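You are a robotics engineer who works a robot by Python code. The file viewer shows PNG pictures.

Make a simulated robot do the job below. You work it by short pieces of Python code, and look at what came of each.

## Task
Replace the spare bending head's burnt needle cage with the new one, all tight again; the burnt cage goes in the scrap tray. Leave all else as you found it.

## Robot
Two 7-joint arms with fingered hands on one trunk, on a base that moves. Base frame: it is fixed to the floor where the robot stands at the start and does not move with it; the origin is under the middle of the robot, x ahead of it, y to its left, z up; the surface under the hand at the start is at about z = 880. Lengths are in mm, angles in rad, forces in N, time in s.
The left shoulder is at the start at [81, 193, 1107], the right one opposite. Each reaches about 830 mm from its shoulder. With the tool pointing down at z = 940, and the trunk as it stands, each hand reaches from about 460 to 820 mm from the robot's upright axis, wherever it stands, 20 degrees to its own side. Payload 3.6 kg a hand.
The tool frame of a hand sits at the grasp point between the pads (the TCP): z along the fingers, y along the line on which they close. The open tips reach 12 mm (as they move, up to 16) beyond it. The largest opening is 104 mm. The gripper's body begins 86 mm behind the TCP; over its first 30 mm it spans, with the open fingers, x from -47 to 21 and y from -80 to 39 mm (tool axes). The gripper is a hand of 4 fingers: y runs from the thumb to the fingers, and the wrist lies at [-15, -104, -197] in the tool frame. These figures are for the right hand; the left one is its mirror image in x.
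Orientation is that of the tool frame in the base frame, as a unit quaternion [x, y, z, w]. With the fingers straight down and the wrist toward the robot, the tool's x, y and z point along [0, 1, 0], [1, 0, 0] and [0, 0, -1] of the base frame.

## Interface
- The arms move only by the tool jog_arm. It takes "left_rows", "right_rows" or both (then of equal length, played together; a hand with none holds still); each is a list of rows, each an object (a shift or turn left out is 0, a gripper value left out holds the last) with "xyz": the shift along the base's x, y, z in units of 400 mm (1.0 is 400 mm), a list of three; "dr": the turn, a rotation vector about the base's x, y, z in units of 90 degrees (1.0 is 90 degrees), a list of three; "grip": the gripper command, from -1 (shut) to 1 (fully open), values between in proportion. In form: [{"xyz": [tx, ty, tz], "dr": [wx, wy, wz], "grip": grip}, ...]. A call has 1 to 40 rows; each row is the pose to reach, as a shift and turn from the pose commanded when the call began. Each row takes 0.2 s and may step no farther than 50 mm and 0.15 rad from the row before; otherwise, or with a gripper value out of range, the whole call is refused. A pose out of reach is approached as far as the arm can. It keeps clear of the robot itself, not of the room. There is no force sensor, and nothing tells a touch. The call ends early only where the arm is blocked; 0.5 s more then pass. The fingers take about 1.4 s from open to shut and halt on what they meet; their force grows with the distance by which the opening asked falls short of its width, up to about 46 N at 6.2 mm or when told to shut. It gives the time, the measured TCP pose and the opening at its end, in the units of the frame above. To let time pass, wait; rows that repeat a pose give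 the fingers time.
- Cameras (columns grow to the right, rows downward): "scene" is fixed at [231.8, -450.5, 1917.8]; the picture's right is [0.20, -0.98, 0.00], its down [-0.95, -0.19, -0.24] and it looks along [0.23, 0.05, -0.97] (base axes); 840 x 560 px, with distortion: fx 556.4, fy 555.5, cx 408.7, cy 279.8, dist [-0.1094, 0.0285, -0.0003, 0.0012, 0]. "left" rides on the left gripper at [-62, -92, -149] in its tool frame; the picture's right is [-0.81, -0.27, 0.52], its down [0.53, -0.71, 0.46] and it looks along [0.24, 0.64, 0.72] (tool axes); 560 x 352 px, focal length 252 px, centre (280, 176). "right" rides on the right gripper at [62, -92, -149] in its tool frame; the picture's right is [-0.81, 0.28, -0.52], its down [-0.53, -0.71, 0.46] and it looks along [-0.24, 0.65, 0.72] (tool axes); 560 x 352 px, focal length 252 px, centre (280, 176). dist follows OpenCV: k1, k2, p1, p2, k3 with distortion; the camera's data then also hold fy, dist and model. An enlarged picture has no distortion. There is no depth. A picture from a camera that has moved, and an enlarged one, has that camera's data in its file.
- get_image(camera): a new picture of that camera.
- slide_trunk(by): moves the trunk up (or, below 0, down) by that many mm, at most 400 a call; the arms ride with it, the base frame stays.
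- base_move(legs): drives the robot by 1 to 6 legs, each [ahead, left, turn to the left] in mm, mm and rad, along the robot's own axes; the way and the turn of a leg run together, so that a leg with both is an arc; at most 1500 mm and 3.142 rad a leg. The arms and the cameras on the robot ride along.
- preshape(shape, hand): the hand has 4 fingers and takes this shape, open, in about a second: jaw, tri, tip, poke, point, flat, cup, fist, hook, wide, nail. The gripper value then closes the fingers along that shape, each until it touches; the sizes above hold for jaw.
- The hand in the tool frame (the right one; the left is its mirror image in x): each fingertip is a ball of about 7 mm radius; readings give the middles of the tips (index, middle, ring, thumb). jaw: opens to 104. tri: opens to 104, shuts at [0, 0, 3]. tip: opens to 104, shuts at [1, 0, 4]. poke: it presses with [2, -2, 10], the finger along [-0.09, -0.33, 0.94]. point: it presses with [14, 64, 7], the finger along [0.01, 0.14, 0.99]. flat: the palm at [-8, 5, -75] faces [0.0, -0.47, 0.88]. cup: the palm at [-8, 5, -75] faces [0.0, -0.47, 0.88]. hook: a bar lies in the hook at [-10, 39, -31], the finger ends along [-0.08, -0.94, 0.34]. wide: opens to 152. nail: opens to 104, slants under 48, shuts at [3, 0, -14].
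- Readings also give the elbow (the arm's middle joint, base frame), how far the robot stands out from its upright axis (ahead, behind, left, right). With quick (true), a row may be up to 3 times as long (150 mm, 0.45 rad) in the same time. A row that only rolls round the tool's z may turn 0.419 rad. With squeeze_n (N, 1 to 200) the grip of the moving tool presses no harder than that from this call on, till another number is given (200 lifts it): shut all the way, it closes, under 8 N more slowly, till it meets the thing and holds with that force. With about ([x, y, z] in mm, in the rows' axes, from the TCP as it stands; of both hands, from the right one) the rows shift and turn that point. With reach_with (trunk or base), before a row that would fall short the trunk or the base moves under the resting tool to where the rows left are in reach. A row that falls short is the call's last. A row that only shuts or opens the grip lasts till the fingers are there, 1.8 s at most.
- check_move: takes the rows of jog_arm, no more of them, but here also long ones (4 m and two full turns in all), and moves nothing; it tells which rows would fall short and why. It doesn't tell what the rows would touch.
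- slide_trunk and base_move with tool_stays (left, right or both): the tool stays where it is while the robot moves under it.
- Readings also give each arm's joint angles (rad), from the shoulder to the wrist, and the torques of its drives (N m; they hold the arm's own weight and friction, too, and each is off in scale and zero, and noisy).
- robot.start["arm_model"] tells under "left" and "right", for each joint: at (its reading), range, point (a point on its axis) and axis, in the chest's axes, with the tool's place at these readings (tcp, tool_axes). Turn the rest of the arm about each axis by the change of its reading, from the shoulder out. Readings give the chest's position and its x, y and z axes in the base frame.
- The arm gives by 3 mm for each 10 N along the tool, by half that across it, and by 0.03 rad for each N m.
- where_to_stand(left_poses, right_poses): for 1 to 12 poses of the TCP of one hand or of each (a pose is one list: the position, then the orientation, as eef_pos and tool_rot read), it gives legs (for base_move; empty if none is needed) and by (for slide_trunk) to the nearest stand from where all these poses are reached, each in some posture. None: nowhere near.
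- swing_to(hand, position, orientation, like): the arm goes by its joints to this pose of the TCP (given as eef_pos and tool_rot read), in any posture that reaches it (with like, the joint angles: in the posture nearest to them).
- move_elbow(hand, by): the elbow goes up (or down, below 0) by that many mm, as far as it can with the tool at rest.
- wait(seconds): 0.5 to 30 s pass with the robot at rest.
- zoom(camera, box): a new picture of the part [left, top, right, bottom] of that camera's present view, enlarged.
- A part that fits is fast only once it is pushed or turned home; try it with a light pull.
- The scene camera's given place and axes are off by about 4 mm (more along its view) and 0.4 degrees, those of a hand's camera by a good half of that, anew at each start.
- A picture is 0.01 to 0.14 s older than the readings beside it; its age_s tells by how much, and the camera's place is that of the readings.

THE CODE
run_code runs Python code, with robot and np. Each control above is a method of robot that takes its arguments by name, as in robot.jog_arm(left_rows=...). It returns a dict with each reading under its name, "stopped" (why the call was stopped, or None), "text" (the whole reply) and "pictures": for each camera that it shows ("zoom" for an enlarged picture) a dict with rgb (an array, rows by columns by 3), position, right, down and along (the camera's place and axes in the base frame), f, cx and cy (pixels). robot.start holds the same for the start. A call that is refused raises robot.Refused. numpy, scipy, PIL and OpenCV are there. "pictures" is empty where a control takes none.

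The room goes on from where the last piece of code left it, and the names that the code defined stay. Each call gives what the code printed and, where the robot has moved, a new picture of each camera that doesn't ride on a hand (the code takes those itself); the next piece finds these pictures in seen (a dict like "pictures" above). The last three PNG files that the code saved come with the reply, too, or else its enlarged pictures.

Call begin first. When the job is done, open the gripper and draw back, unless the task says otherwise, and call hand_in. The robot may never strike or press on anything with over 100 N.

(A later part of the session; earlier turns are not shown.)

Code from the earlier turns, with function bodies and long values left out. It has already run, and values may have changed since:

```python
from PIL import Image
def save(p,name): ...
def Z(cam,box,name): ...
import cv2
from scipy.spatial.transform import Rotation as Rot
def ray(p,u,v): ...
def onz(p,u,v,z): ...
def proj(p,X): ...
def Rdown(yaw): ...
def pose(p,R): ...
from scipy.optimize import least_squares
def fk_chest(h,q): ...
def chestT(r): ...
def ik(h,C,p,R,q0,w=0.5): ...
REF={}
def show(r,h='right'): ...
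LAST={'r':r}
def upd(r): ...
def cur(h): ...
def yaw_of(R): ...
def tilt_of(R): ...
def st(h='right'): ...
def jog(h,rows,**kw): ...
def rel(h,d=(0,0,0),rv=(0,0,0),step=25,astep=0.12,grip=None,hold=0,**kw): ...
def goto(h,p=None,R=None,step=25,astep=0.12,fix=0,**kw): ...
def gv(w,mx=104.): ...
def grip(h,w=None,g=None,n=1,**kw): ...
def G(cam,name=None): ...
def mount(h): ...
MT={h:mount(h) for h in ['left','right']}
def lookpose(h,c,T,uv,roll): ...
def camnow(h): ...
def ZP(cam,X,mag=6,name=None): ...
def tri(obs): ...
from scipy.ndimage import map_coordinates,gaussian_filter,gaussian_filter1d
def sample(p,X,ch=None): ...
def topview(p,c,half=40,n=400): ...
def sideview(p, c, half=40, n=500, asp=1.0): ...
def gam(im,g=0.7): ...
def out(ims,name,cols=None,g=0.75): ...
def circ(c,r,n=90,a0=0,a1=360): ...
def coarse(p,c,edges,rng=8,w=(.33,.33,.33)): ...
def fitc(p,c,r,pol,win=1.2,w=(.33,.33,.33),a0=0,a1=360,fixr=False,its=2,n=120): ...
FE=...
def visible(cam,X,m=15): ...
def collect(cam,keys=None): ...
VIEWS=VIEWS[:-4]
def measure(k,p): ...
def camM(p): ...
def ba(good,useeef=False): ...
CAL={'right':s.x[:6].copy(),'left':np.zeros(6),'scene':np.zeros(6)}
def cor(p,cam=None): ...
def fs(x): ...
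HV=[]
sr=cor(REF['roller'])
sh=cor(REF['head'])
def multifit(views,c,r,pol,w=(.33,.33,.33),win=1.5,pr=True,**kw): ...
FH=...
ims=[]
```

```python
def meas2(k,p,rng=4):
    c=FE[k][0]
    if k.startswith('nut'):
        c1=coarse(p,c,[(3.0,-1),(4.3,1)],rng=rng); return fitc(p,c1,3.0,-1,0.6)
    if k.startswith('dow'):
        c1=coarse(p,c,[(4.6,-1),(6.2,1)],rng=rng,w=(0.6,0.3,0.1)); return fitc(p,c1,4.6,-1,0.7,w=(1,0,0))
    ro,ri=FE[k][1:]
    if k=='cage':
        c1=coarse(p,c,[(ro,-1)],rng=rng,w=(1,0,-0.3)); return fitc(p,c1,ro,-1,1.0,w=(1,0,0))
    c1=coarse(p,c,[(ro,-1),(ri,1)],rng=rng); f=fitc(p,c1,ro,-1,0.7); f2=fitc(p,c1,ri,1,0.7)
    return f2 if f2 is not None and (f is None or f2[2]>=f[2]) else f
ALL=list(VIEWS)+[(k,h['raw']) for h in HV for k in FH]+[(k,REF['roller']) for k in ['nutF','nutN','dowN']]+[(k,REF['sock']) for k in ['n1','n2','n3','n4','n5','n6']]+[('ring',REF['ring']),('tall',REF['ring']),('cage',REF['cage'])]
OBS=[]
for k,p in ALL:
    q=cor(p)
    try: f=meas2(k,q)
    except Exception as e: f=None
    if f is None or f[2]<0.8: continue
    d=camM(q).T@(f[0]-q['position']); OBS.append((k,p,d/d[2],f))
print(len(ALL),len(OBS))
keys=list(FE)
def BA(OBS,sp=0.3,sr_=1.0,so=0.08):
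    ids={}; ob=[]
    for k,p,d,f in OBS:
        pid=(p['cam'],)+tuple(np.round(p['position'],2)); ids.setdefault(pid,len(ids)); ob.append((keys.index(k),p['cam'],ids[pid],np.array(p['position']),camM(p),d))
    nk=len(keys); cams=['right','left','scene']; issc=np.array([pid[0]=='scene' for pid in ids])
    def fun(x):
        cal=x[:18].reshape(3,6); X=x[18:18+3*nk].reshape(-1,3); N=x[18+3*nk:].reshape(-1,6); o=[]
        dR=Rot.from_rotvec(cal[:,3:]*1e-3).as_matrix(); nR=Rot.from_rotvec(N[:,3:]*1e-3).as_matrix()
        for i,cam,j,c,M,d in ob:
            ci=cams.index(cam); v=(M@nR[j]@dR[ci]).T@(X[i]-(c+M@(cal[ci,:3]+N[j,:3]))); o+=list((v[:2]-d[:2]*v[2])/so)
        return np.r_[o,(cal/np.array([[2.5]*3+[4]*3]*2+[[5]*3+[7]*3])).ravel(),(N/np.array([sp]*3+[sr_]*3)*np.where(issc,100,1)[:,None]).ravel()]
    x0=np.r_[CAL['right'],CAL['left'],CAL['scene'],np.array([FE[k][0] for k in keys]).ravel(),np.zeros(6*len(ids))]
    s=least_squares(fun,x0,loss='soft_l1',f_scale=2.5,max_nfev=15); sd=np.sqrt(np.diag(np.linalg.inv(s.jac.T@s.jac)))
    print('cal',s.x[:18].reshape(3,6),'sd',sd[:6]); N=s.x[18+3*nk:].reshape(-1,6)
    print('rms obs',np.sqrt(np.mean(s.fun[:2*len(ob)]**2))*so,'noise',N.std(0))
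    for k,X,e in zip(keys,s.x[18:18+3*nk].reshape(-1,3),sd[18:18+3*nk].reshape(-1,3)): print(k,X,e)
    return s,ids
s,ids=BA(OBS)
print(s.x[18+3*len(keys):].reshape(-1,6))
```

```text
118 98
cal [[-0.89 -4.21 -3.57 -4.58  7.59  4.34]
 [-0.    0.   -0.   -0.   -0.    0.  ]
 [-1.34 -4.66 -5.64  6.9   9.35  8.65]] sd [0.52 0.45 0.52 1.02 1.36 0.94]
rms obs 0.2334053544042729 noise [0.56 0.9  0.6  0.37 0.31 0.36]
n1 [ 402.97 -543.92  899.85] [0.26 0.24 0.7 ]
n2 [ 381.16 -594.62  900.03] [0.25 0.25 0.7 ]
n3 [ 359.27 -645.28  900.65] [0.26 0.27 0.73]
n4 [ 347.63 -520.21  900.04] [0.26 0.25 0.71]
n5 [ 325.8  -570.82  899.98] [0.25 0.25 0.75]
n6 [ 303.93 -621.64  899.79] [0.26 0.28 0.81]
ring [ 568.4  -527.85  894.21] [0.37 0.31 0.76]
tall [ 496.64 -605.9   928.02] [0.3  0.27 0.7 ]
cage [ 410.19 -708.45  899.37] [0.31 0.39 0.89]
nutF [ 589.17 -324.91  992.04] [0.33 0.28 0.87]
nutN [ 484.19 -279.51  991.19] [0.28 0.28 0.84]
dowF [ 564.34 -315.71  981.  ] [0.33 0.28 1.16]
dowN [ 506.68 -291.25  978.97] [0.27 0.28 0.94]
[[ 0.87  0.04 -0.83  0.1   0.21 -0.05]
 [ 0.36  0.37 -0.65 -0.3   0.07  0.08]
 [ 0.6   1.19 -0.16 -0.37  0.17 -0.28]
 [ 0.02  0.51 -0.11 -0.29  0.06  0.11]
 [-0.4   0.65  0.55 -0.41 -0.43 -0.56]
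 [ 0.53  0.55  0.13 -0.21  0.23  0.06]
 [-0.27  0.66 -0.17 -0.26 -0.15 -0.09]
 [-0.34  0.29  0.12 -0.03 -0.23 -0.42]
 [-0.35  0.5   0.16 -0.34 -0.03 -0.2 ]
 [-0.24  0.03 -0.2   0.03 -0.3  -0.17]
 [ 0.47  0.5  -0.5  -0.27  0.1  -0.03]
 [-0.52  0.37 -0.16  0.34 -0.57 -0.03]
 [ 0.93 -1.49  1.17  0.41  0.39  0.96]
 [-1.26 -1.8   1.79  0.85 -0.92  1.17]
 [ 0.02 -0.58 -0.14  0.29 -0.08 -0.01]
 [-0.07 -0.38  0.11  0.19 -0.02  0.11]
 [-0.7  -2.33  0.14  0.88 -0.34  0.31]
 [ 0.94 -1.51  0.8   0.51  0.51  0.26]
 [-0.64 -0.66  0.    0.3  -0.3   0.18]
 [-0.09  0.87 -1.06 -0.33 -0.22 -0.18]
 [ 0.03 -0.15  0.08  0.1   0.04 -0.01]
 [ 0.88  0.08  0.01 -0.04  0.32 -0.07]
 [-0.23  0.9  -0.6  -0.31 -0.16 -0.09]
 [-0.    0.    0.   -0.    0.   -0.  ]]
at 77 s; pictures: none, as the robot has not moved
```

```python
seenp={}
for k,p in VIEWS+[('h',h['raw']) for h in HV]:
    pid=tuple(np.round(p['position'],2))
    if pid in seenp: continue
    seenp[pid]=1; P,R=p['tcp']; Rm=R.as_matrix()
    print(P,'%.0f'%yaw_of(R),Rm.T@(p['position']-P),1e3*Rot.from_matrix(MT['right'][1].T@Rm.T@camM(p)).as_rotvec())
def BA2(OBS,sp=0.3,sr_=1.0,so=0.08,intr=True):
    ids={}; ob=[]
    for k,p,d,f in OBS:
        pid=(p['cam'],)+tuple(np.round(p['position'],2)); ids.setdefault(pid,len(ids)); ob.append((keys.index(k),p['cam'],ids[pid],np.array(p['position']),camM(p),d))
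    nk=len(keys); cams=['right','left','scene']; issc=np.array([pid[0]=='scene' for pid in ids])
    def fun(x):
        I=x[-5:]*1e-3; x=x[:-5]
        cal=x[:18].reshape(3,6); X=x[18:18+3*nk].reshape(-1,3); N=x[18+3*nk:].reshape(-1,6); o=[]
        dR=Rot.from_rotvec(cal[:,3:]*1e-3).as_matrix(); nR=Rot.from_rotvec(N[:,3:]*1e-3).as_matrix()
        for i,cam,j,c,M,d in ob:
            ci=cams.index(cam); v=(M@nR[j]@dR[ci]).T@(X[i]-(c+M@(cal[ci,:3]+N[j,:3])))
            dd=d[:2]
            if cam=='right': dd=dd*(1+np.array([I[0],I[0]+I[4]])+I[1]*(dd@dd))+I[2:4]
            o+=list((v[:2]-dd*v[2])/so)
        return np.r_[o,(cal/np.array([[2.5]*3+[4]*3]*2+[[5]*3+[7]*3])).ravel(),(N/np.array([sp]*3+[sr_]*3)*np.where(issc,100,1)[:,None]).ravel(),I*1e3/(20 if intr else 0.01)]
    x0=np.r_[CAL['right'],CAL['left'],CAL['scene'],np.array([FE[k][0] for k in keys]).ravel(),np.zeros(6*len(ids)+5)]
    s=least_squares(fun,x0,max_nfev=15); sd=np.sqrt(np.diag(np.linalg.inv(s.jac.T@s.jac)))
    print('cal',s.x[:18].reshape(3,6),'sd',sd[:6],'intr',s.x[-5:],sd[-5:]); N=s.x[18+3*nk:-5].reshape(-1,6)
    print('rms obs',np.sqrt(np.mean(s.fun[:2*len(ob)]**2))*so,'noise',N.std(0))
    for k,X,e in zip(keys,s.x[18:18+3*nk].reshape(-1,3),sd[18:18+3*nk].reshape(-1,3)): print(k,X,e)
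    return s,ids
s,ids=BA2(OBS)
for (k,p,d,f),e in zip(OBS,s.fun[:2*len(OBS)].reshape(-1,2)*0.08):
    if np.abs(e).max()>0.25: print(k,p['cam'],p['position'],e,f[1:])
```

```text
[ 430.5 -640.2 1000.1] 0 [  62.12  -92.3  -146.82] [-2.1   3.31 -1.26]
[ 397.2 -680.8  999.9] -40 [  62.38  -90.83 -148.2 ] [-1.31 -1.79 -4.85]
[ 452.  -591.   998.8] 35 [  62.12  -90.82 -148.48] [0.76 0.63 2.29]
[ 398.5 -600.7  980.3] 20 [  61.62  -92.07 -147.91] [ 0.43  0.87 -5.52]
[ 369.8 -662.3  958.7] -0 [  62.57  -92.37 -149.36] [-0.8   1.28 -4.06]
[ 350.  -649.9  981. ] -31 [  62.9   -93.75 -147.91] [0.1  2.09 1.39]
[ 330.6 -698.3  979.7] -60 [  62.73  -91.89 -148.88] [-3.26 -1.31 -5.12]
[ 420.7 -640.2 1000. ] -10 [  61.73  -92.77 -149.06] [-1.27 -0.33  2.18]
[ 442.1 -698.9  998.6] 0 [  60.93  -92.47 -150.57] [-2.65  2.34 -2.36]
[ 417.9 -620.9 1002.1] 10 [  61.6   -91.72 -147.01] [-2.34  0.69  1.61]
[ 458.6 -619.5 1080.8] -0 [  63.13  -92.14 -148.64] [-0.29  2.43 -3.54]
[ 559.  -389.3 1100.1] -0 [  61.56  -90.73 -150.61] [3.05 0.53 0.25]
[ 458.9 -401.9 1100.8] 0 [  64.64  -91.8  -149.04] [ 0.51  0.92 -2.03]
[ 440.9 -358.5 1120.4] -30 [  62.37  -92.63 -147.7 ] [-0.24  0.66 -0.82]
[ 498.1 -390.9 1111.6] -60 [  61.95  -93.36 -149.54] [-1.3   2.21 -1.22]
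[ 501.6 -438.9 1110.3] 20 [  63.13  -91.   -148.51] [-1.14  1.61  2.83]
[ 519.7 -450.3 1097.1] 34 [  61.79  -90.72 -149.62] [ 0.72  1.61 -2.2 ]
[ 439.  -397.3 1111.2] 0 [  61.88  -90.53 -149.57] [-1.24 -1.79 -2.27]
[ 572.4 -380.3 1130.2] 10 [  61.27  -92.58 -149.3 ] [-1.41  0.02 -0.91]
[ 559.6 -391.6 1090.4] 0 [  61.98  -90.2  -149.98] [-0.06  1.34  0.02]
[ 538.8 -399.8 1091. ] -45 [  61.52  -92.38 -148.44] [-0.54 -1.73  1.85]
[ 590.5 -339.5 1088.3] 35 [  62.24  -91.99 -150.11] [-1.21 -1.   -1.85]
[ 600.9 -400.5 1059. ] -10 [  62.56  -90.4  -148.81] [-3.12  2.38  1.08]
cal [[-0.73 -1.78 -3.47 -1.3   0.43  2.7 ]
 [ 0.   -0.    0.   -0.   -0.   -0.  ]
 [ 0.43 -1.96 -1.91  7.59  6.95  4.81]] sd [0.51 0.4  0.6  1.09 1.75 0.76] intr [-2.45 -1.14  0.12 -1.89  0.17] [1.53 1.   2.09 1.21 1.11]
rms obs 0.040677833983364206 noise [0.31 0.28 0.4  0.92 0.78 0.83]
n1 [ 401.71 -543.34  899.31] [0.21 0.2  0.59]
n2 [ 380.25 -594.03  899.3 ] [0.21 0.21 0.59]
n3 [ 358.82 -644.8   899.16] [0.23 0.23 0.6 ]
n4 [ 346.41 -519.92  899.15] [0.21 0.21 0.59]
n5 [ 324.91 -570.62  898.99] [0.22 0.21 0.64]
n6 [ 303.41 -621.38  899.01] [0.23 0.24 0.7 ]
ring [ 566.51 -526.23  893.9 ] [0.25 0.25 0.63]
tall [ 495.39 -604.71  927.36] [0.24 0.23 0.58]
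cage [ 409.53 -706.57  900.12] [0.26 0.3  0.69]
nutF [ 589.7  -324.14  986.14] [0.24 0.23 0.61]
nutN [ 482.77 -278.93  986.08] [0.23 0.22 0.59]
dowF [ 565.28 -315.02  970.98] [0.25 0.23 0.75]
dowN [ 506.13 -290.16  971.34] [0.23 0.22 0.62]
at 77 s; pictures: none, as the robot has not moved
```

```python
s,ids=BA2(OBS,sp=0.35,sr_=1.0,so=0.05,intr=False)
CAL['right']=s.x[:6].copy(); CAL['scene']=s.x[12:18].copy()
for k,X in zip(keys,s.x[18:18+3*len(keys)].reshape(-1,3)): FE[k][0]=X.copy()
N=s.x[18+3*len(keys):-5].reshape(-1,6)
def cor2(p,n):
    q=cor(p); M=camM(q); q['position']=q['position']+M@n[:3]; M2=M@Rot.from_rotvec(n[3:]*1e-3).as_matrix(); q['right'],q['down'],q['along']=M2.T; return q
def corv(p):
    p=p.get('raw',p); return cor2(p,N[ids[(p['cam'],)+tuple(np.round(p['position'],2))]])
HV2=[corv(h) for h in HV]; sr=cor(REF['roller']); sh=cor(REF['head'])
# nominal mounts from many readings
ms=[];rs=[];seenp={}
for k,p in VIEWS+[('h',h['raw']) for h in HV]:
    pid=tuple(np.round(p['position'],2))
    if pid in seenp: continue
    seenp[pid]=1; P,R=p['tcp']; Rm=R.as_matrix(); ms.append(Rm.T@(p['position']-P)); rs.append(Rm.T@camM(p))
MT['right']=(np.mean(ms,0),Rot.from_matrix(np.array(rs)).mean().as_matrix()); print(MT['right'])
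Mx=np.diag([-1,1,1.]); MT['left']=(Mx@MT['right'][0],Mx@MT['right'][1]@Mx)
print('cap',tri([(HV2[0],329,156),(HV2[1],897-560,235),(HV2[2],325,562-352),(HV2[3],822-560,671-352),(sh,517,262)]))
for z in [1020]:
    out([topview(h,(523,-333,z),40,300) for h in HV2+[sr]],'a.png',3)
W=multifit(HV2[:3]+[sr],(523,-333,1020),26.5,-1,w=(1,0,-0.5))
```

```text
cal [[-0.67 -1.56 -2.92  0.92  0.34  2.8 ]
 [-0.    0.   -0.   -0.   -0.    0.  ]
 [ 2.46 -1.87 -2.3   7.53  4.98  4.51]] sd [0.42 0.37 0.43 0.71 0.96 0.68] intr [-0. -0. -0. -0.  0.] [0.01 0.01 0.01 0.01 0.01]
rms obs 0.03199170482726512 noise [0.39 0.33 0.5  0.95 0.68 0.89]
n1 [ 401.6  -543.43  899.17] [0.22 0.21 0.59]
n2 [ 380.16 -594.16  899.16] [0.23 0.22 0.59]
n3 [ 358.7  -644.88  899.22] [0.24 0.23 0.6 ]
n4 [ 346.27 -520.06  899.09] [0.22 0.21 0.6 ]
n5 [ 324.83 -570.77  899.01] [0.23 0.22 0.62]
n6 [ 303.37 -621.5   899.09] [0.24 0.24 0.65]
ring [ 566.4  -526.13  893.87] [0.24 0.24 0.63]
tall [ 495.31 -604.76  927.3 ] [0.24 0.22 0.59]
cage [ 409.47 -706.64  900.1 ] [0.26 0.27 0.64]
nutF [ 589.75 -324.11  985.74] [0.25 0.24 0.62]
nutN [ 482.69 -278.94  985.8 ] [0.24 0.23 0.61]
dowF [ 565.29 -314.97  970.55] [0.25 0.24 0.68]
dowN [ 506.08 -290.14  971.  ] [0.24 0.23 0.62]
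(array([  62.21,  -91.8 , -148.87]), array([[-0.81, -0.53, -0.24],
       [ 0.27, -0.71,  0.64],
       [-0.52,  0.46,  0.72]]))
cap (array([ 522.81, -333.87, 1045.31]), [np.float64(0.39), np.float64(0.06), np.float64(0.28), np.float64(0.08), np.float64(0.07)])
[ 522.65 -333.92 1019.69] r 26.93 [0.04 0.16 0.09 0.07] [0.81 0.64 0.8  0.86]
at 77 s; pictures: a.png
```

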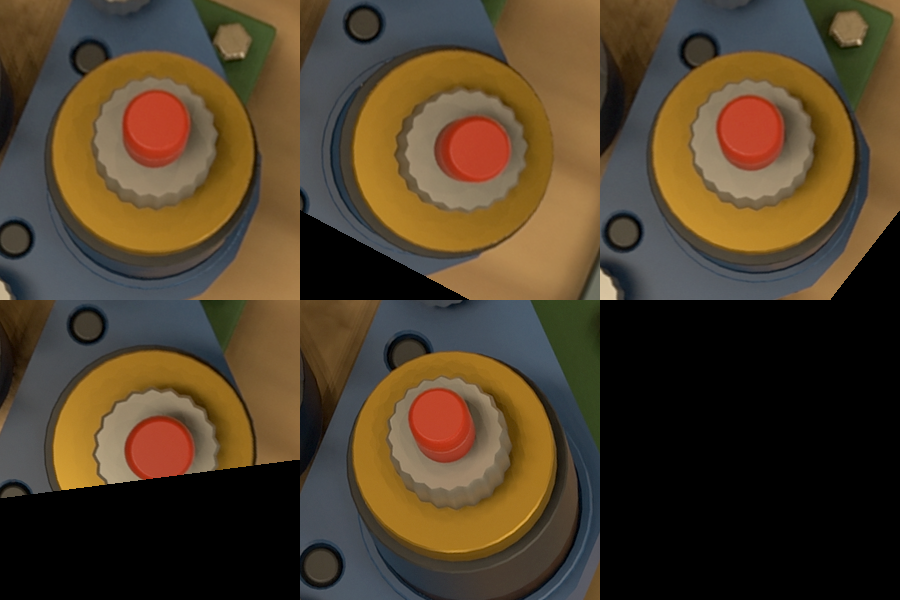

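```python
AX=np.array([522.7,-333.9])
P,R=lookpose('left',(427,-39,1113),(*AX,1005),(410,150),55); q,e=ik('left',chestT(LAST['r']),P,R,np.array(LAST['r']['left_joint angles'])); print(P,e,q)
goto('right',(500,-420,1130),Rdown(0))
goto('left',P,R); upd(robot.wait(seconds=0.5)); st('left'); st()
G('left','a.png'); a=cor(ZP('left',(*AX,1005),3.5)); out([sideview(a,(*AX,1005),60,800,0.8)],'b.png')
```

```text
[ 561.16 -166.34 1097.33] 0.002217043681724733 [ 1.68  0.56 -0.78  2.07  1.16 -0.82 -0.22]
t 80.6 stop None left [ 561.9 -165.8 1096.4] yaw -89.5 tilt [ 31.36 -29.25] w 0.1 q [1.772, 0.639, -0.908, 2.066, 1.192, -0.707, -0.173]
t 80.6 stop None right [ 501.2 -421.6 1130.4] yaw 0.1 tilt [0. 0.] w 19.9 q [0.143, 1.864, 1.016, 1.963, 1.674, -1.454, 0.639]
at 81 s; pictures: scene, a.png, b.png
```

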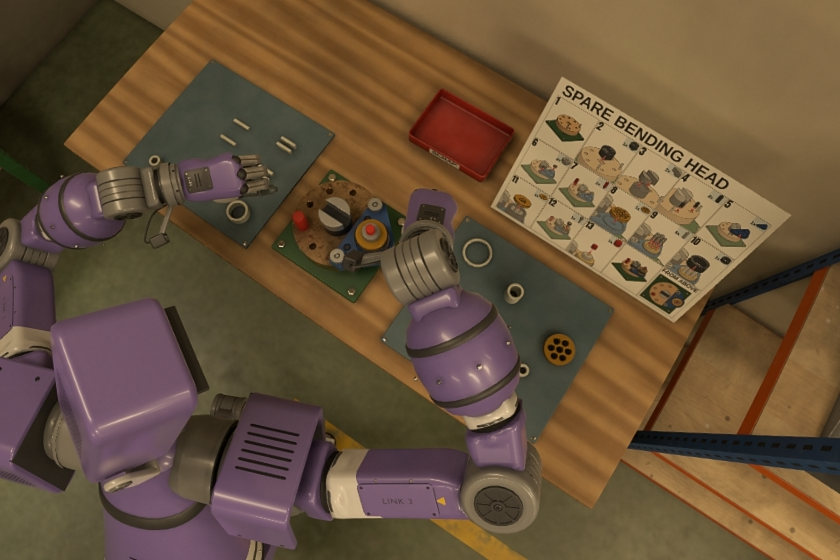

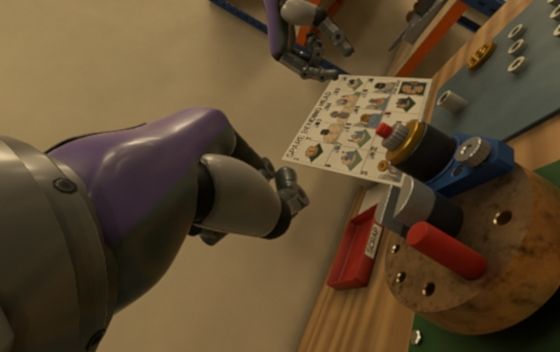

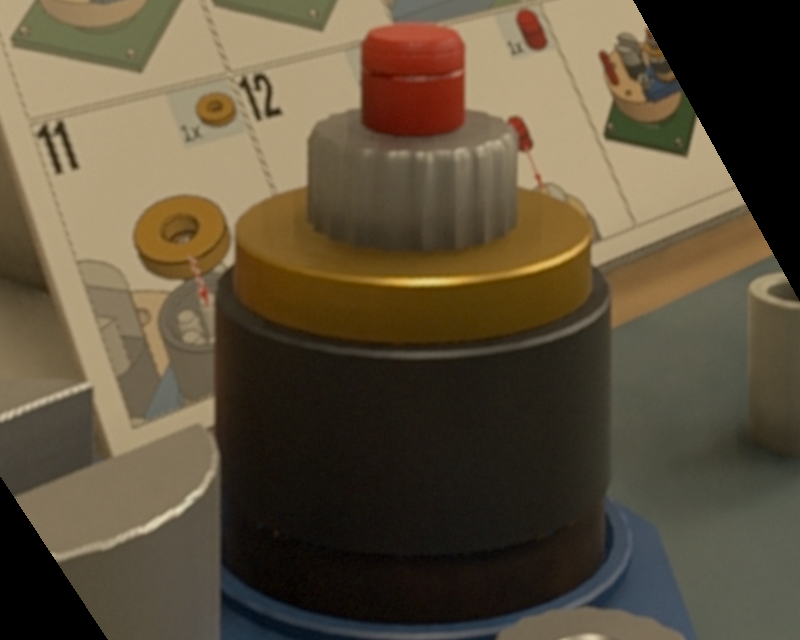

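```python
FE['washer']=[np.array([522.65,-333.92,1019.69]),26.93,None]
LZ={k:ZP('left',FE[k][0],6) for k in ['n1','n2','n3','tall','cage','nutN','washer']}
ims=[]
for k,p in LZ.items():
    im=np.array(p['rgb']).copy()
    for u,v in proj(cor(p),circ(FE[k][0],FE[k][1] if k!='nutN' else 5.1,40)): cv2.circle(im,(int(u),int(v)),1,(0,255,0),-1)
    ims.append(im)
out(ims,'a.png',3)
```

```text
at 81 s; pictures: a.png
```

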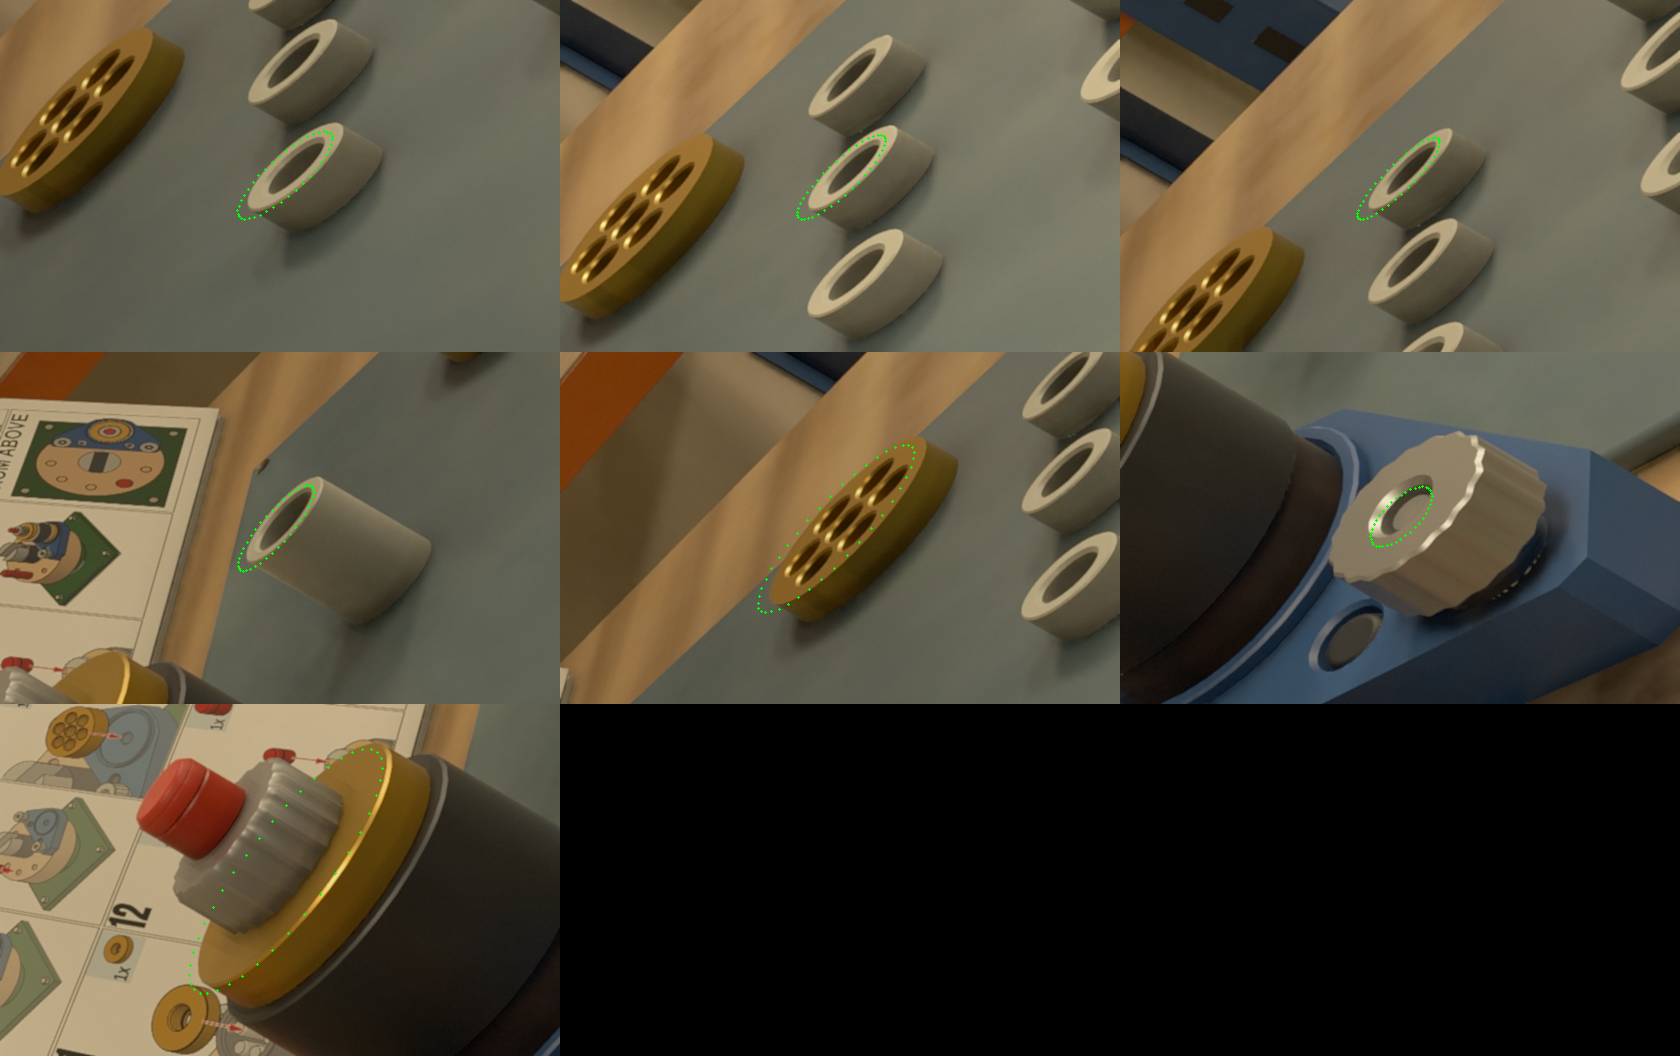

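```python
picks=[(LZ['n1'],FE['n1'][0],295.5,166),(LZ['n2'],FE['n2'][0],292.5,166.5),(LZ['n3'],FE['n3'][0],290,168.5),(LZ['tall'],FE['tall'][0],284.5,167.5),(LZ['cage'],FE['cage'][0],288,168.5),(LZ['nutN'],FE['nutN'][0],289,166),(LZ['nutN'],FE['dowN'][0],233,289),(LZ['washer'],np.r_[AX,1045.3],165,88)]
def fl(x):
    CAL['left']=x; return np.r_[np.concatenate([proj(cor(p),X)[0]-(u,v) for p,X,u,v in picks])/1.5,x[:3]/2.5,x[3:]/4]
s3=least_squares(fl,np.zeros(6)); CAL['left']=s3.x; print(s3.x,s3.fun)
def edgepts(p,X,pol,win,w=(.33,.33,.33),T=None):
    # X: closed or open 3D curve; returns found image points, normals, strength; pol>0: brighter outside
    uv=proj(p,X); t=np.gradient(uv,axis=0); n=np.stack([t[:,1],-t[:,0]],1); n/=np.linalg.norm(n,axis=1)[:,None]
    c=proj(p,T if T is not None else X.mean(0))[0]
    if np.median(((uv-c)*n).sum(1))<0: n=-n
    s=np.arange(-win-2,win+2.01,0.25); P=uv[:,None,:]+s[None,:,None]*n[:,None,:]-0.5
    im=np.asarray(p['rgb'],np.float32)@np.array(w,np.float32)
    I=map_coordinates(im,[P[...,1],P[...,0]],order=1,cval=np.nan); ok=~np.isnan(I).any(1)
    g=gaussian_filter1d(np.nan_to_num(I),4,axis=1,order=1); g=np.abs(g) if pol==0 else g*pol; g[:,:8]=0; g[:,-8:]=0
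    k=g.argmax(1); gm=g.max(1)*4; ok&=gm>1.0
    return uv+s[k][:,None]*n,n,ok
def lcirc(LZ):
    L=[]
    for k in ['n1','n2','n3']:
        if k in LZ: L+=[(LZ[k],FE[k][0],11.5,-1,(.33,.33,.33),(0,360)),(LZ[k],FE[k][0],6.75,1,(.33,.33,.33),(0,360))]
    L+=[(LZ['tall'],FE['tall'][0],15.1,-1,(.33,.33,.33),(0,360)),(LZ['tall'],FE['tall'][0],10.4,1,(.33,.33,.33),(0,360))]
    L+=[(LZ['nutN'],FE['dowN'][0],4.5,-1,(1,0,0),(200,380)),(LZ['nutN'],FE['nutN'][0],3.0,-1,(.33,.33,.33),(220,360))]
    if 'washer' in LZ: L+=[(LZ['washer'],FE['washer'][0],26.93,-1,(1,0,-1),(180,230)),(LZ['washer'],FE['washer'][0],26.93,-1,(1,0,-1),(-20,20))]
    return L
for it in range(3):
    E=[]
    for p,c,r_,pol,w,(a0,a1) in lcirc(LZ):
        X=circ(c,r_,50,a0,a1); e,n,ok=edgepts(cor(p),X,pol,3,w,T=c); E.append((p,X[ok],e[ok],n[ok]))
    def fl2(x):
        CAL['left']=x; return np.r_[np.concatenate([((proj(cor(p),X)-e)*n).sum(1) for p,X,e,n in E]),x[:3]/2.5,x[3:]/4]
    s3=least_squares(fl2,CAL['left'],loss='cauchy',f_scale=0.7); CAL['left']=s3.x; print(s3.x,np.median(np.abs(s3.fun)))
def drawc(im,p,X,col=(0,255,0)):
    for u,v in proj(p,X):
        if 0<=u<im.shape[1] and 0<=v<im.shape[0]: im[int(v),int(u)]=col
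ims=[]
for k in ['n1','tall','nutN','washer']:
    p=cor(LZ[k]); im=np.array(p['rgb']).copy()
    for _,c,r_,*_2 in lcirc(LZ): drawc(im,p,circ(c,r_,70))
    ims.append(im)
out(ims,'a.png',2)
def grid(im,c,half,asp=1.0,stepmm=10):
    im=im.copy(); n=im.shape[1]; sc=(n-1)/(2*half)
    for z in np.arange(np.ceil((c[2]-half*asp)/stepmm)*stepmm,c[2]+half*asp,stepmm):
        v=int(round((c[2]+half*asp-z)*sc)); cv2.line(im,(0,v),(12,v),(0,255,0),1); cv2.putText(im,'%d'%z,(14,v+4),0,0.4,(0,255,0),1)
        for x in np.arange(-(half//stepmm)*stepmm,half,stepmm): cv2.drawMarker(im,(int(round((x+half)*sc)),v),(0,255,0),cv2.MARKER_CROSS,5,1)
    return im
def SV(p,c,half=30,n=500,asp=1.0,stepmm=10): return grid(sideview(cor(p),c,half,n,asp),c,half,asp,stepmm)
out([SV(a,(*AX,1005),50,1000,0.9)],'b.png',g=0.6)
```

```text
[ 1.06 -0.7   3.19 -6.39 -0.04 -3.26] [ 1.52  0.26  1.6   0.22  1.54 -0.91 -1.74  0.56 -3.45  0.17  1.54 -2.99 -3.42 -0.65  1.76  4.5   0.43 -0.28  1.27 -1.6  -0.01 -0.82]
[-1.03 -0.78 -0.23 -6.66 -1.57  0.16] 0.7790071135024415
[-1.75 -0.84 -1.04 -7.66 -1.27  0.04] 0.7449691288378413
[-1.73 -0.83 -1.   -7.59 -1.29  0.08] 0.74809054610689
at 81 s; pictures: a.png, b.png
```

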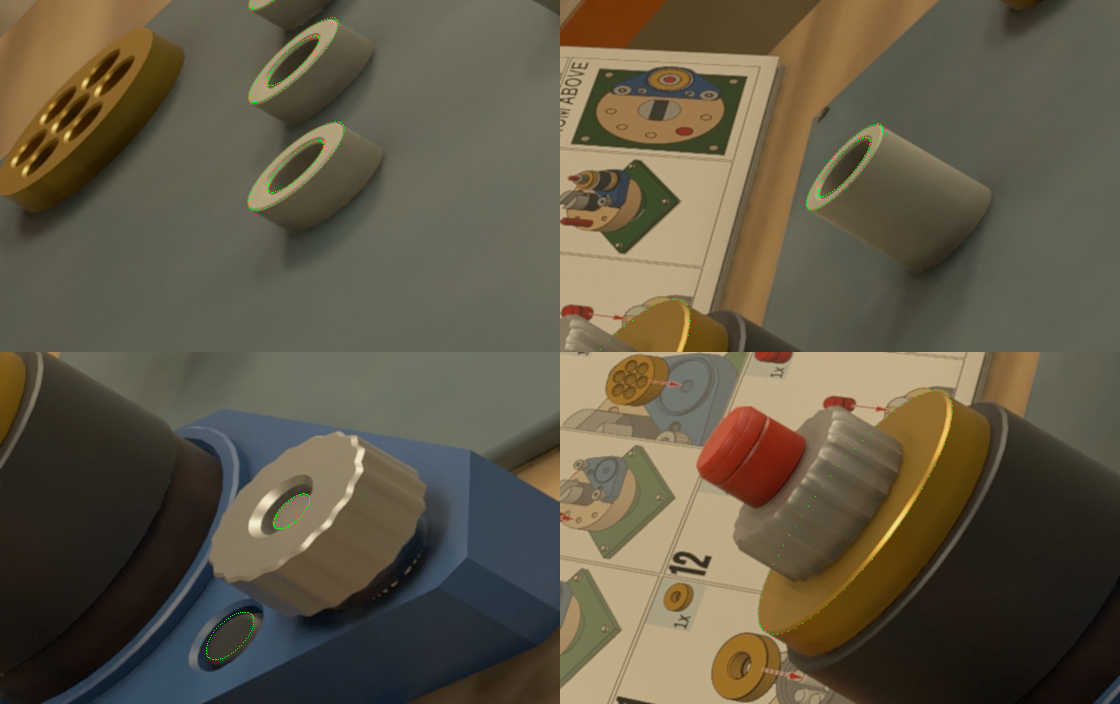

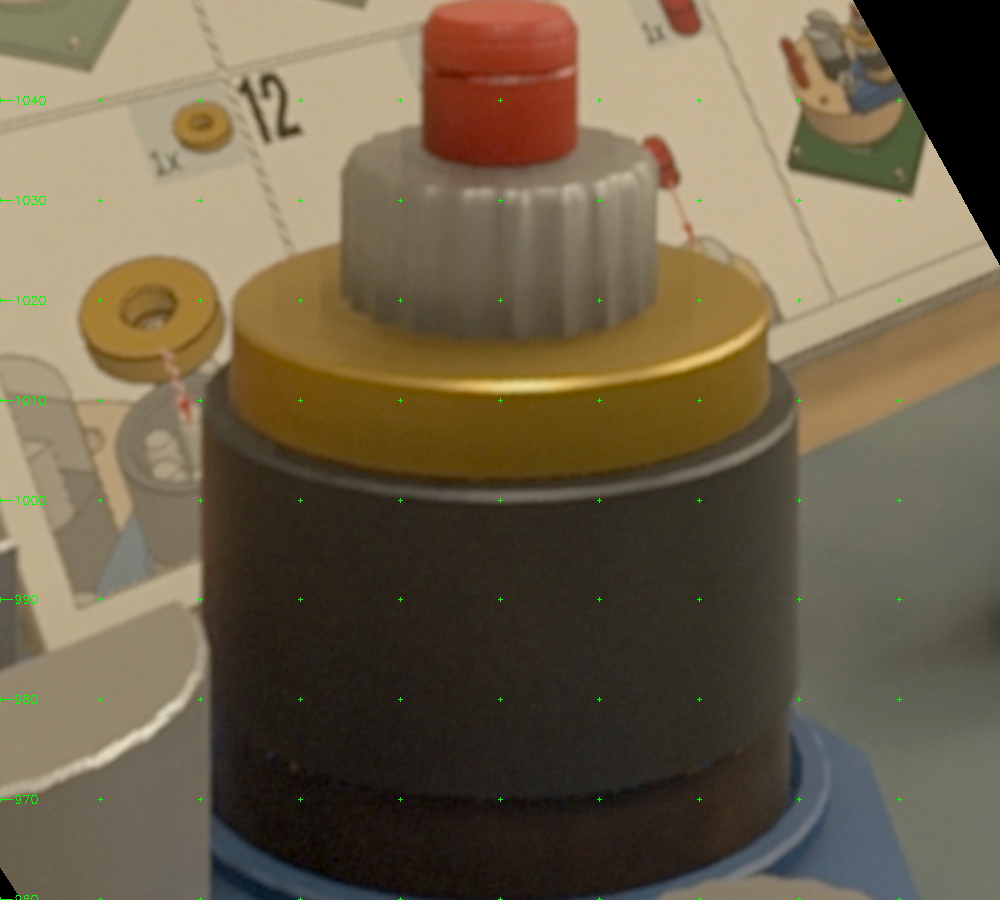

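```python
def tcp_from(p,h):
    raw=p.get('raw',p); Rm=camM(raw)@MT[h][1].T; return np.array(raw['position'])-Rm@MT[h][0],Rot.from_matrix(Rm)
def meas(h='right'):
    return tcp_from(robot.get_image(camera=h)['pictures'][h],h)
CMD={}
def sync(h='right'):
    upd(robot.wait(seconds=0.5)); P,R=meas(h); P2,R2=cur(h); CMD[h]=[0.75*P+0.25*P2,Rot.concatenate([R,R,R,R2]).mean()]
def mv(p=None,yaw=None,R=None,d=None,h='right',step=30,astep=0.12,**kw):
    p0,R0=CMD[h]; p=p0.copy() if p is None else np.array(p,float)
    if d is not None: p=p+np.array(d,float)
    R=(R0 if yaw is None else Rdown(yaw)) if R is None else R
    r=rel(h,p-p0,(R*R0.inv()).as_rotvec(),step,astep,**kw); CMD[h]=[p,R]
    if r['stopped']: sync(h); print('resynced',CMD[h][0])
    return r
def rep(h='right'):
    P,R=meas(h); r=LAST['r']; ft=np.array(r[h+'_fingertips'])
    print(f"t {r['t']} cmd {CMD[h][0]} cam-cmd {P-CMD[h][0]} eef-cmd {cur(h)[0]-CMD[h][0]} yaw {yaw_of(R):.1f} tilt {tilt_of(R)} w {r[h+'_width']} idx {ft[0]} th {ft[3]} q {np.array(r[h+'_joint angles'])}")
def look(c,half=35,name='a.png',mag=None,rmag=4,asp=1.0):
    c=np.array(c,float); d=np.linalg.norm(camnow('left')['position']-c)
    a=ZP('left',c,mag or min(6,352/251.7*d/(2.3*half))); b=ZP('right',c,rmag)
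    out([SV(a,c,half,600,asp),cv2.resize(np.array(b['rgb']),(954,600),interpolation=cv2.INTER_CUBIC)],name,g=0.7); return a,b
sync(); sync('left')
grip('right',36)
mv((*AX,1100),0); rep(); mv((*AX,1062),step=15); rep()
a,b=look((*AX,1050))
```

```text
t 83.7 cmd [ 522.7 -333.9 1100. ] cam-cmd [-0.35  0.75 -2.41] eef-cmd [-2.5 -0.4 -2.9] yaw 0.1 tilt [-0.03 -0.2 ] w 35.7 idx [ 0.2 25.   2.6] th [ -0.1 -25.8   2.9] q [ 0.04  2.08  0.98  2.07  1.63 -1.28  0.94]
t 84.7 cmd [ 522.7 -333.9 1062. ] cam-cmd [-0.77  0.7  -2.01] eef-cmd [-0.3 -0.6 -0.5] yaw 0.0 tilt [ 0.05 -0.08] w 35.7 idx [ 0.2 25.   2.6] th [ -0.1 -25.8   2.9] q [-0.02  2.04  0.96  2.15  1.53 -1.23  1.  ]
at 85 s; pictures: scene, a.png
```

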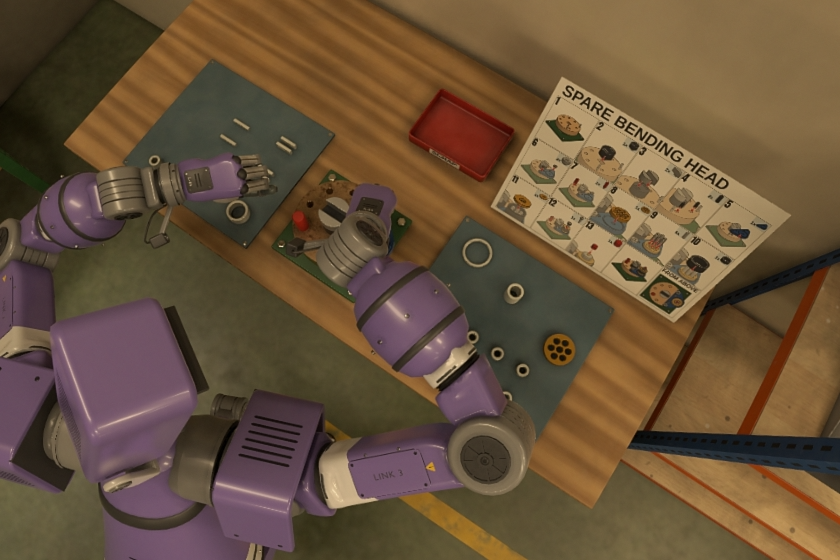

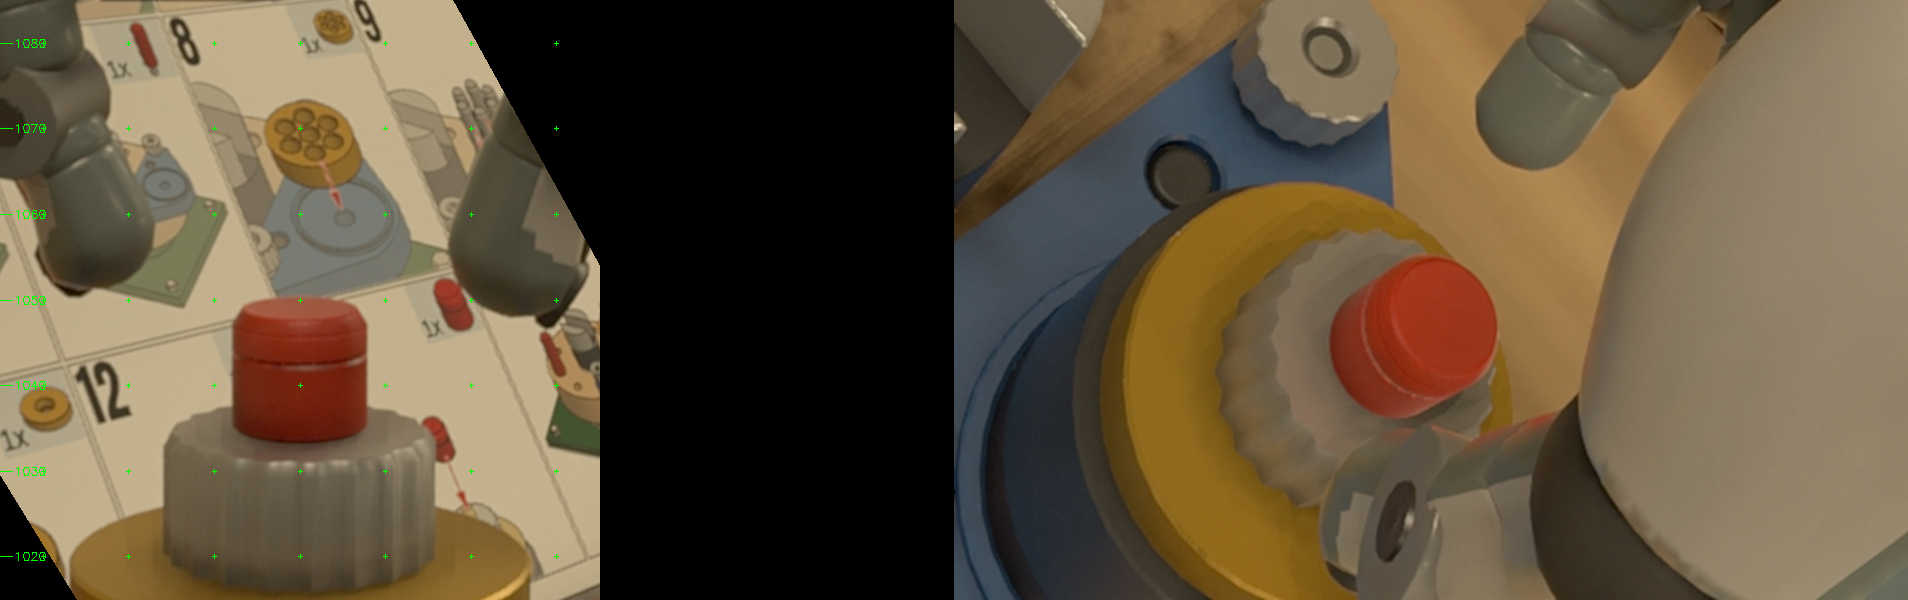

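```python
def look(c,half=35,name='a.png',mag=None,rmag=4,asp=1.0):
    c=np.array(c,float); d=np.linalg.norm(camnow('left')['position']-c)
    a=ZP('left',c,mag or min(6,352/251.7*d/(2.3*half))); b=ZP('right',c,rmag)
    A=SV(a,c,half,520,asp); B=cv2.resize(np.array(b['rgb']),(int(A.shape[0]*560/352),A.shape[0]),interpolation=cv2.INTER_CUBIC)
    Image.fromarray(gam(np.hstack([A,B]),0.7)).save(name); return a,b
CMD['right'][0]+=np.array([-0.7,0.5,-1.9])
mv((*AX,1046.5),step=8); rep()
grip('right',20); rep()
grip('right',g=-1,squeeze_n=12); rep()
a,b=look((*AX,1045),30)
```

```text
t 85.6 cmd [ 522.7 -333.9 1046.5] cam-cmd [-0.49  0.38  0.09] eef-cmd [ 0.6 -0.9  2.1] yaw 0.0 tilt [-0.01 -0.06] w 35.7 idx [ 0.2 25.   2.6] th [ -0.1 -25.8   2.9] q [-0.04  2.03  0.94  2.17  1.49 -1.21  1.02]
t 86.9 cmd [ 522.7 -333.9 1046.5] cam-cmd [0.49 2.55 0.9 ] eef-cmd [0.2 1.1 0.5] yaw 0.1 tilt [ 0.09 -0.03] w 17.3 idx [ 1.3 11.6  2. ] th [  0.2 -12.9   1.9] q [-0.04  2.03  0.94  2.17  1.49 -1.21  1.03]
t 87.6 cmd [ 522.7 -333.9 1046.5] cam-cmd [0.2  2.35 1.09] eef-cmd [-0.1  0.8  0.8] yaw 0.1 tilt [ 0.08 -0.04] w 16.6 idx [ 1.3 11.7  3.1] th [  0.9 -13.1   2.9] q [-0.04  2.03  0.94  2.17  1.49 -1.21  1.03]
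at 88 s; pictures: scene, a.png
```

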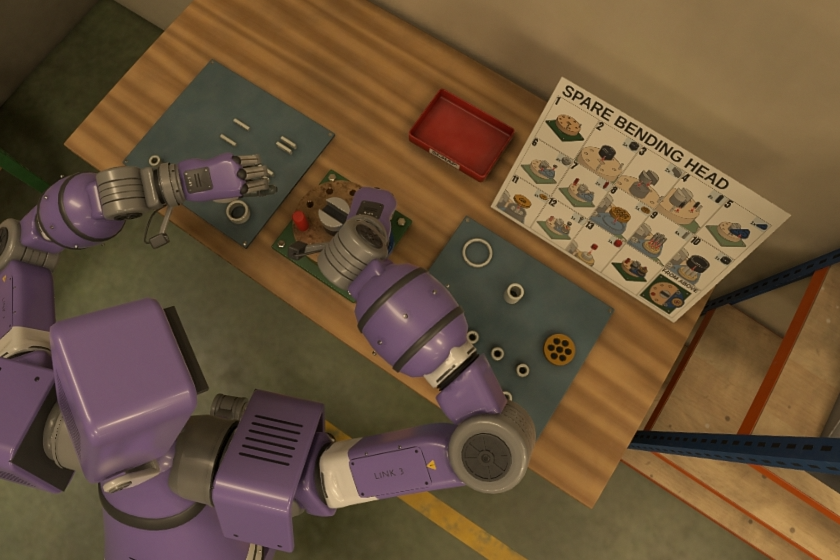

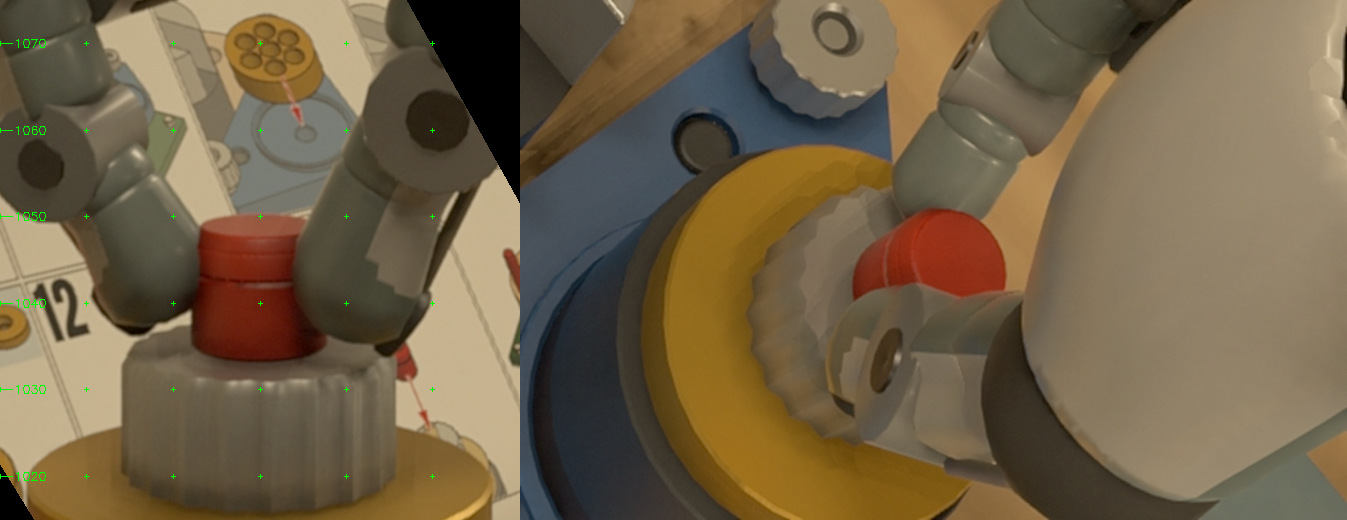

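```python
mv(d=(0,0,6),step=1.5); rep()
mv(d=(0,0,14),step=3); rep()
a,b=look((*AX,1050),30)
```

```text
t 89.3 cmd [ 522.7 -333.9 1052.5] cam-cmd [-1.2   1.77 -1.66] eef-cmd [-1.5 -0.2  0.4] yaw -0.0 tilt [ 0.16 -0.04] w 15.5 idx [ 1.3 11.7  3.1] th [ -0.6 -11.7   1.6] q [-0.03  2.04  0.94  2.16  1.51 -1.22  1.02]
t 90.8 cmd [ 522.7 -333.9 1066.5] cam-cmd [-0.11  1.65 -0.16] eef-cmd [0.  1.1 0. ] yaw 0.1 tilt [ 0.03 -0.15] w 15.4 idx [ 1.3 11.7  3.1] th [ -0.6 -11.7   1.6] q [-0.01  2.05  0.96  2.14  1.55 -1.24  0.99]
at 91 s; pictures: scene, a.png
```

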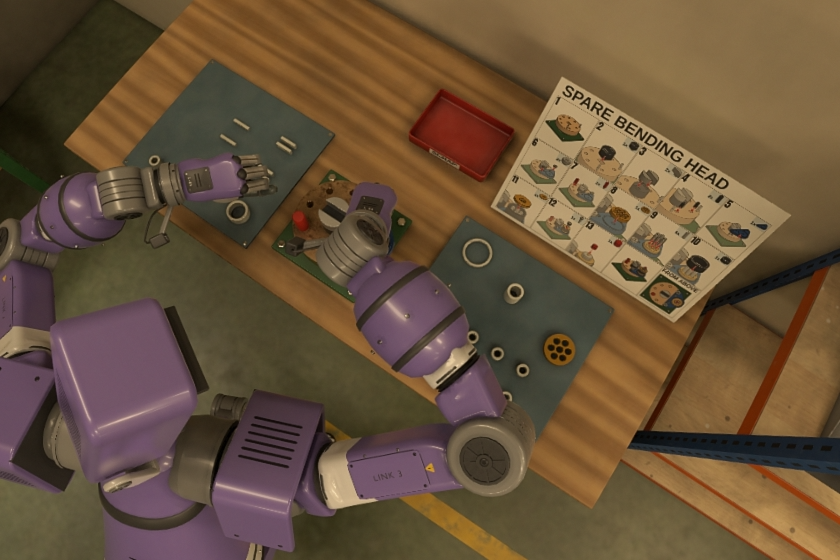

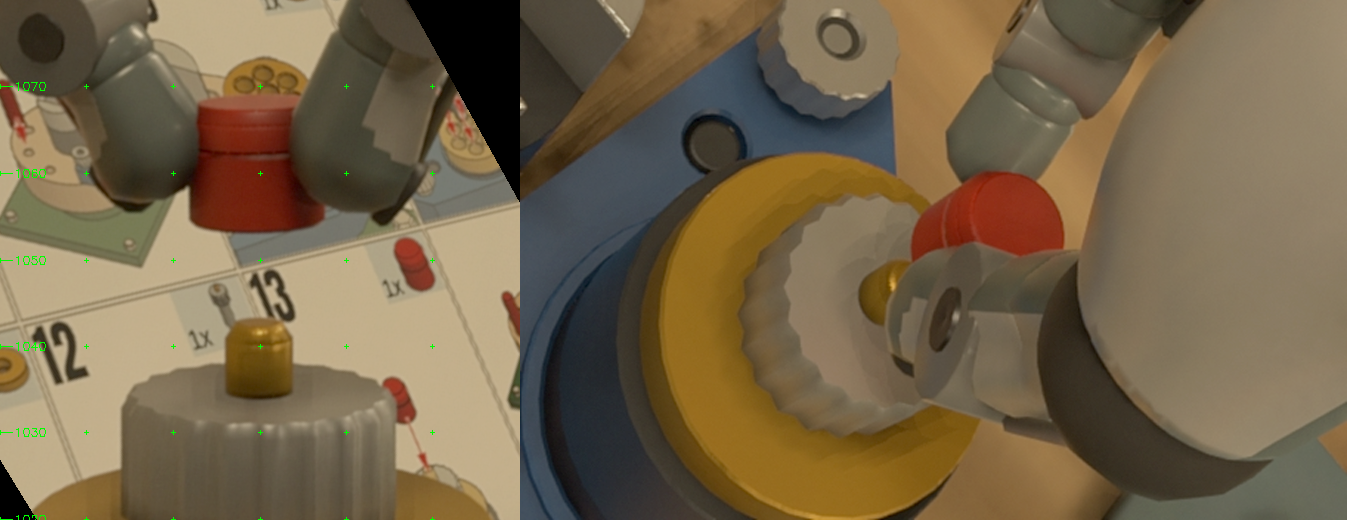

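```python
CAPHOLD=(a,b,CMD['right'][0].copy())
ims=[]
for k,r_ in [('n1',11.5),('tall',15.1),('cage',29.1)]:
    p=cor(LZ[k]); im=cv2.resize(np.array(p['rgb']),None,fx=2,fy=2,interpolation=cv2.INTER_CUBIC)
    for z,col in [(890,(255,0,0)),(888,(0,255,0)),(886,(0,0,255))]:
        for u,v in proj(p,circ((*FE[k][0][:2],z),r_,40,10,170))*2: cv2.circle(im,(int(u),int(v)),1,col,-1)
    ims.append(im[150:600,300:900])
out(ims,'a.png')
mv(d=(0,0,20)); mv((440,-440,1085)); mv((440,-440,915)); rep()
a,b=look((440,-440,900),30,'b.png')
```

```text
t 95.3 cmd [ 440. -440.  915.] cam-cmd [-0.96  1.22  0.95] eef-cmd [-1.6  0.9  1.4] yaw 0.0 tilt [-0.1   0.01] w 0.0 idx [2.9 5.5 3.5] th [ 0.3 -3.6  3.1] q [-0.01  1.26  0.76  2.42  1.13 -1.35  0.63]
at 95 s; pictures: scene, a.png, b.png
```

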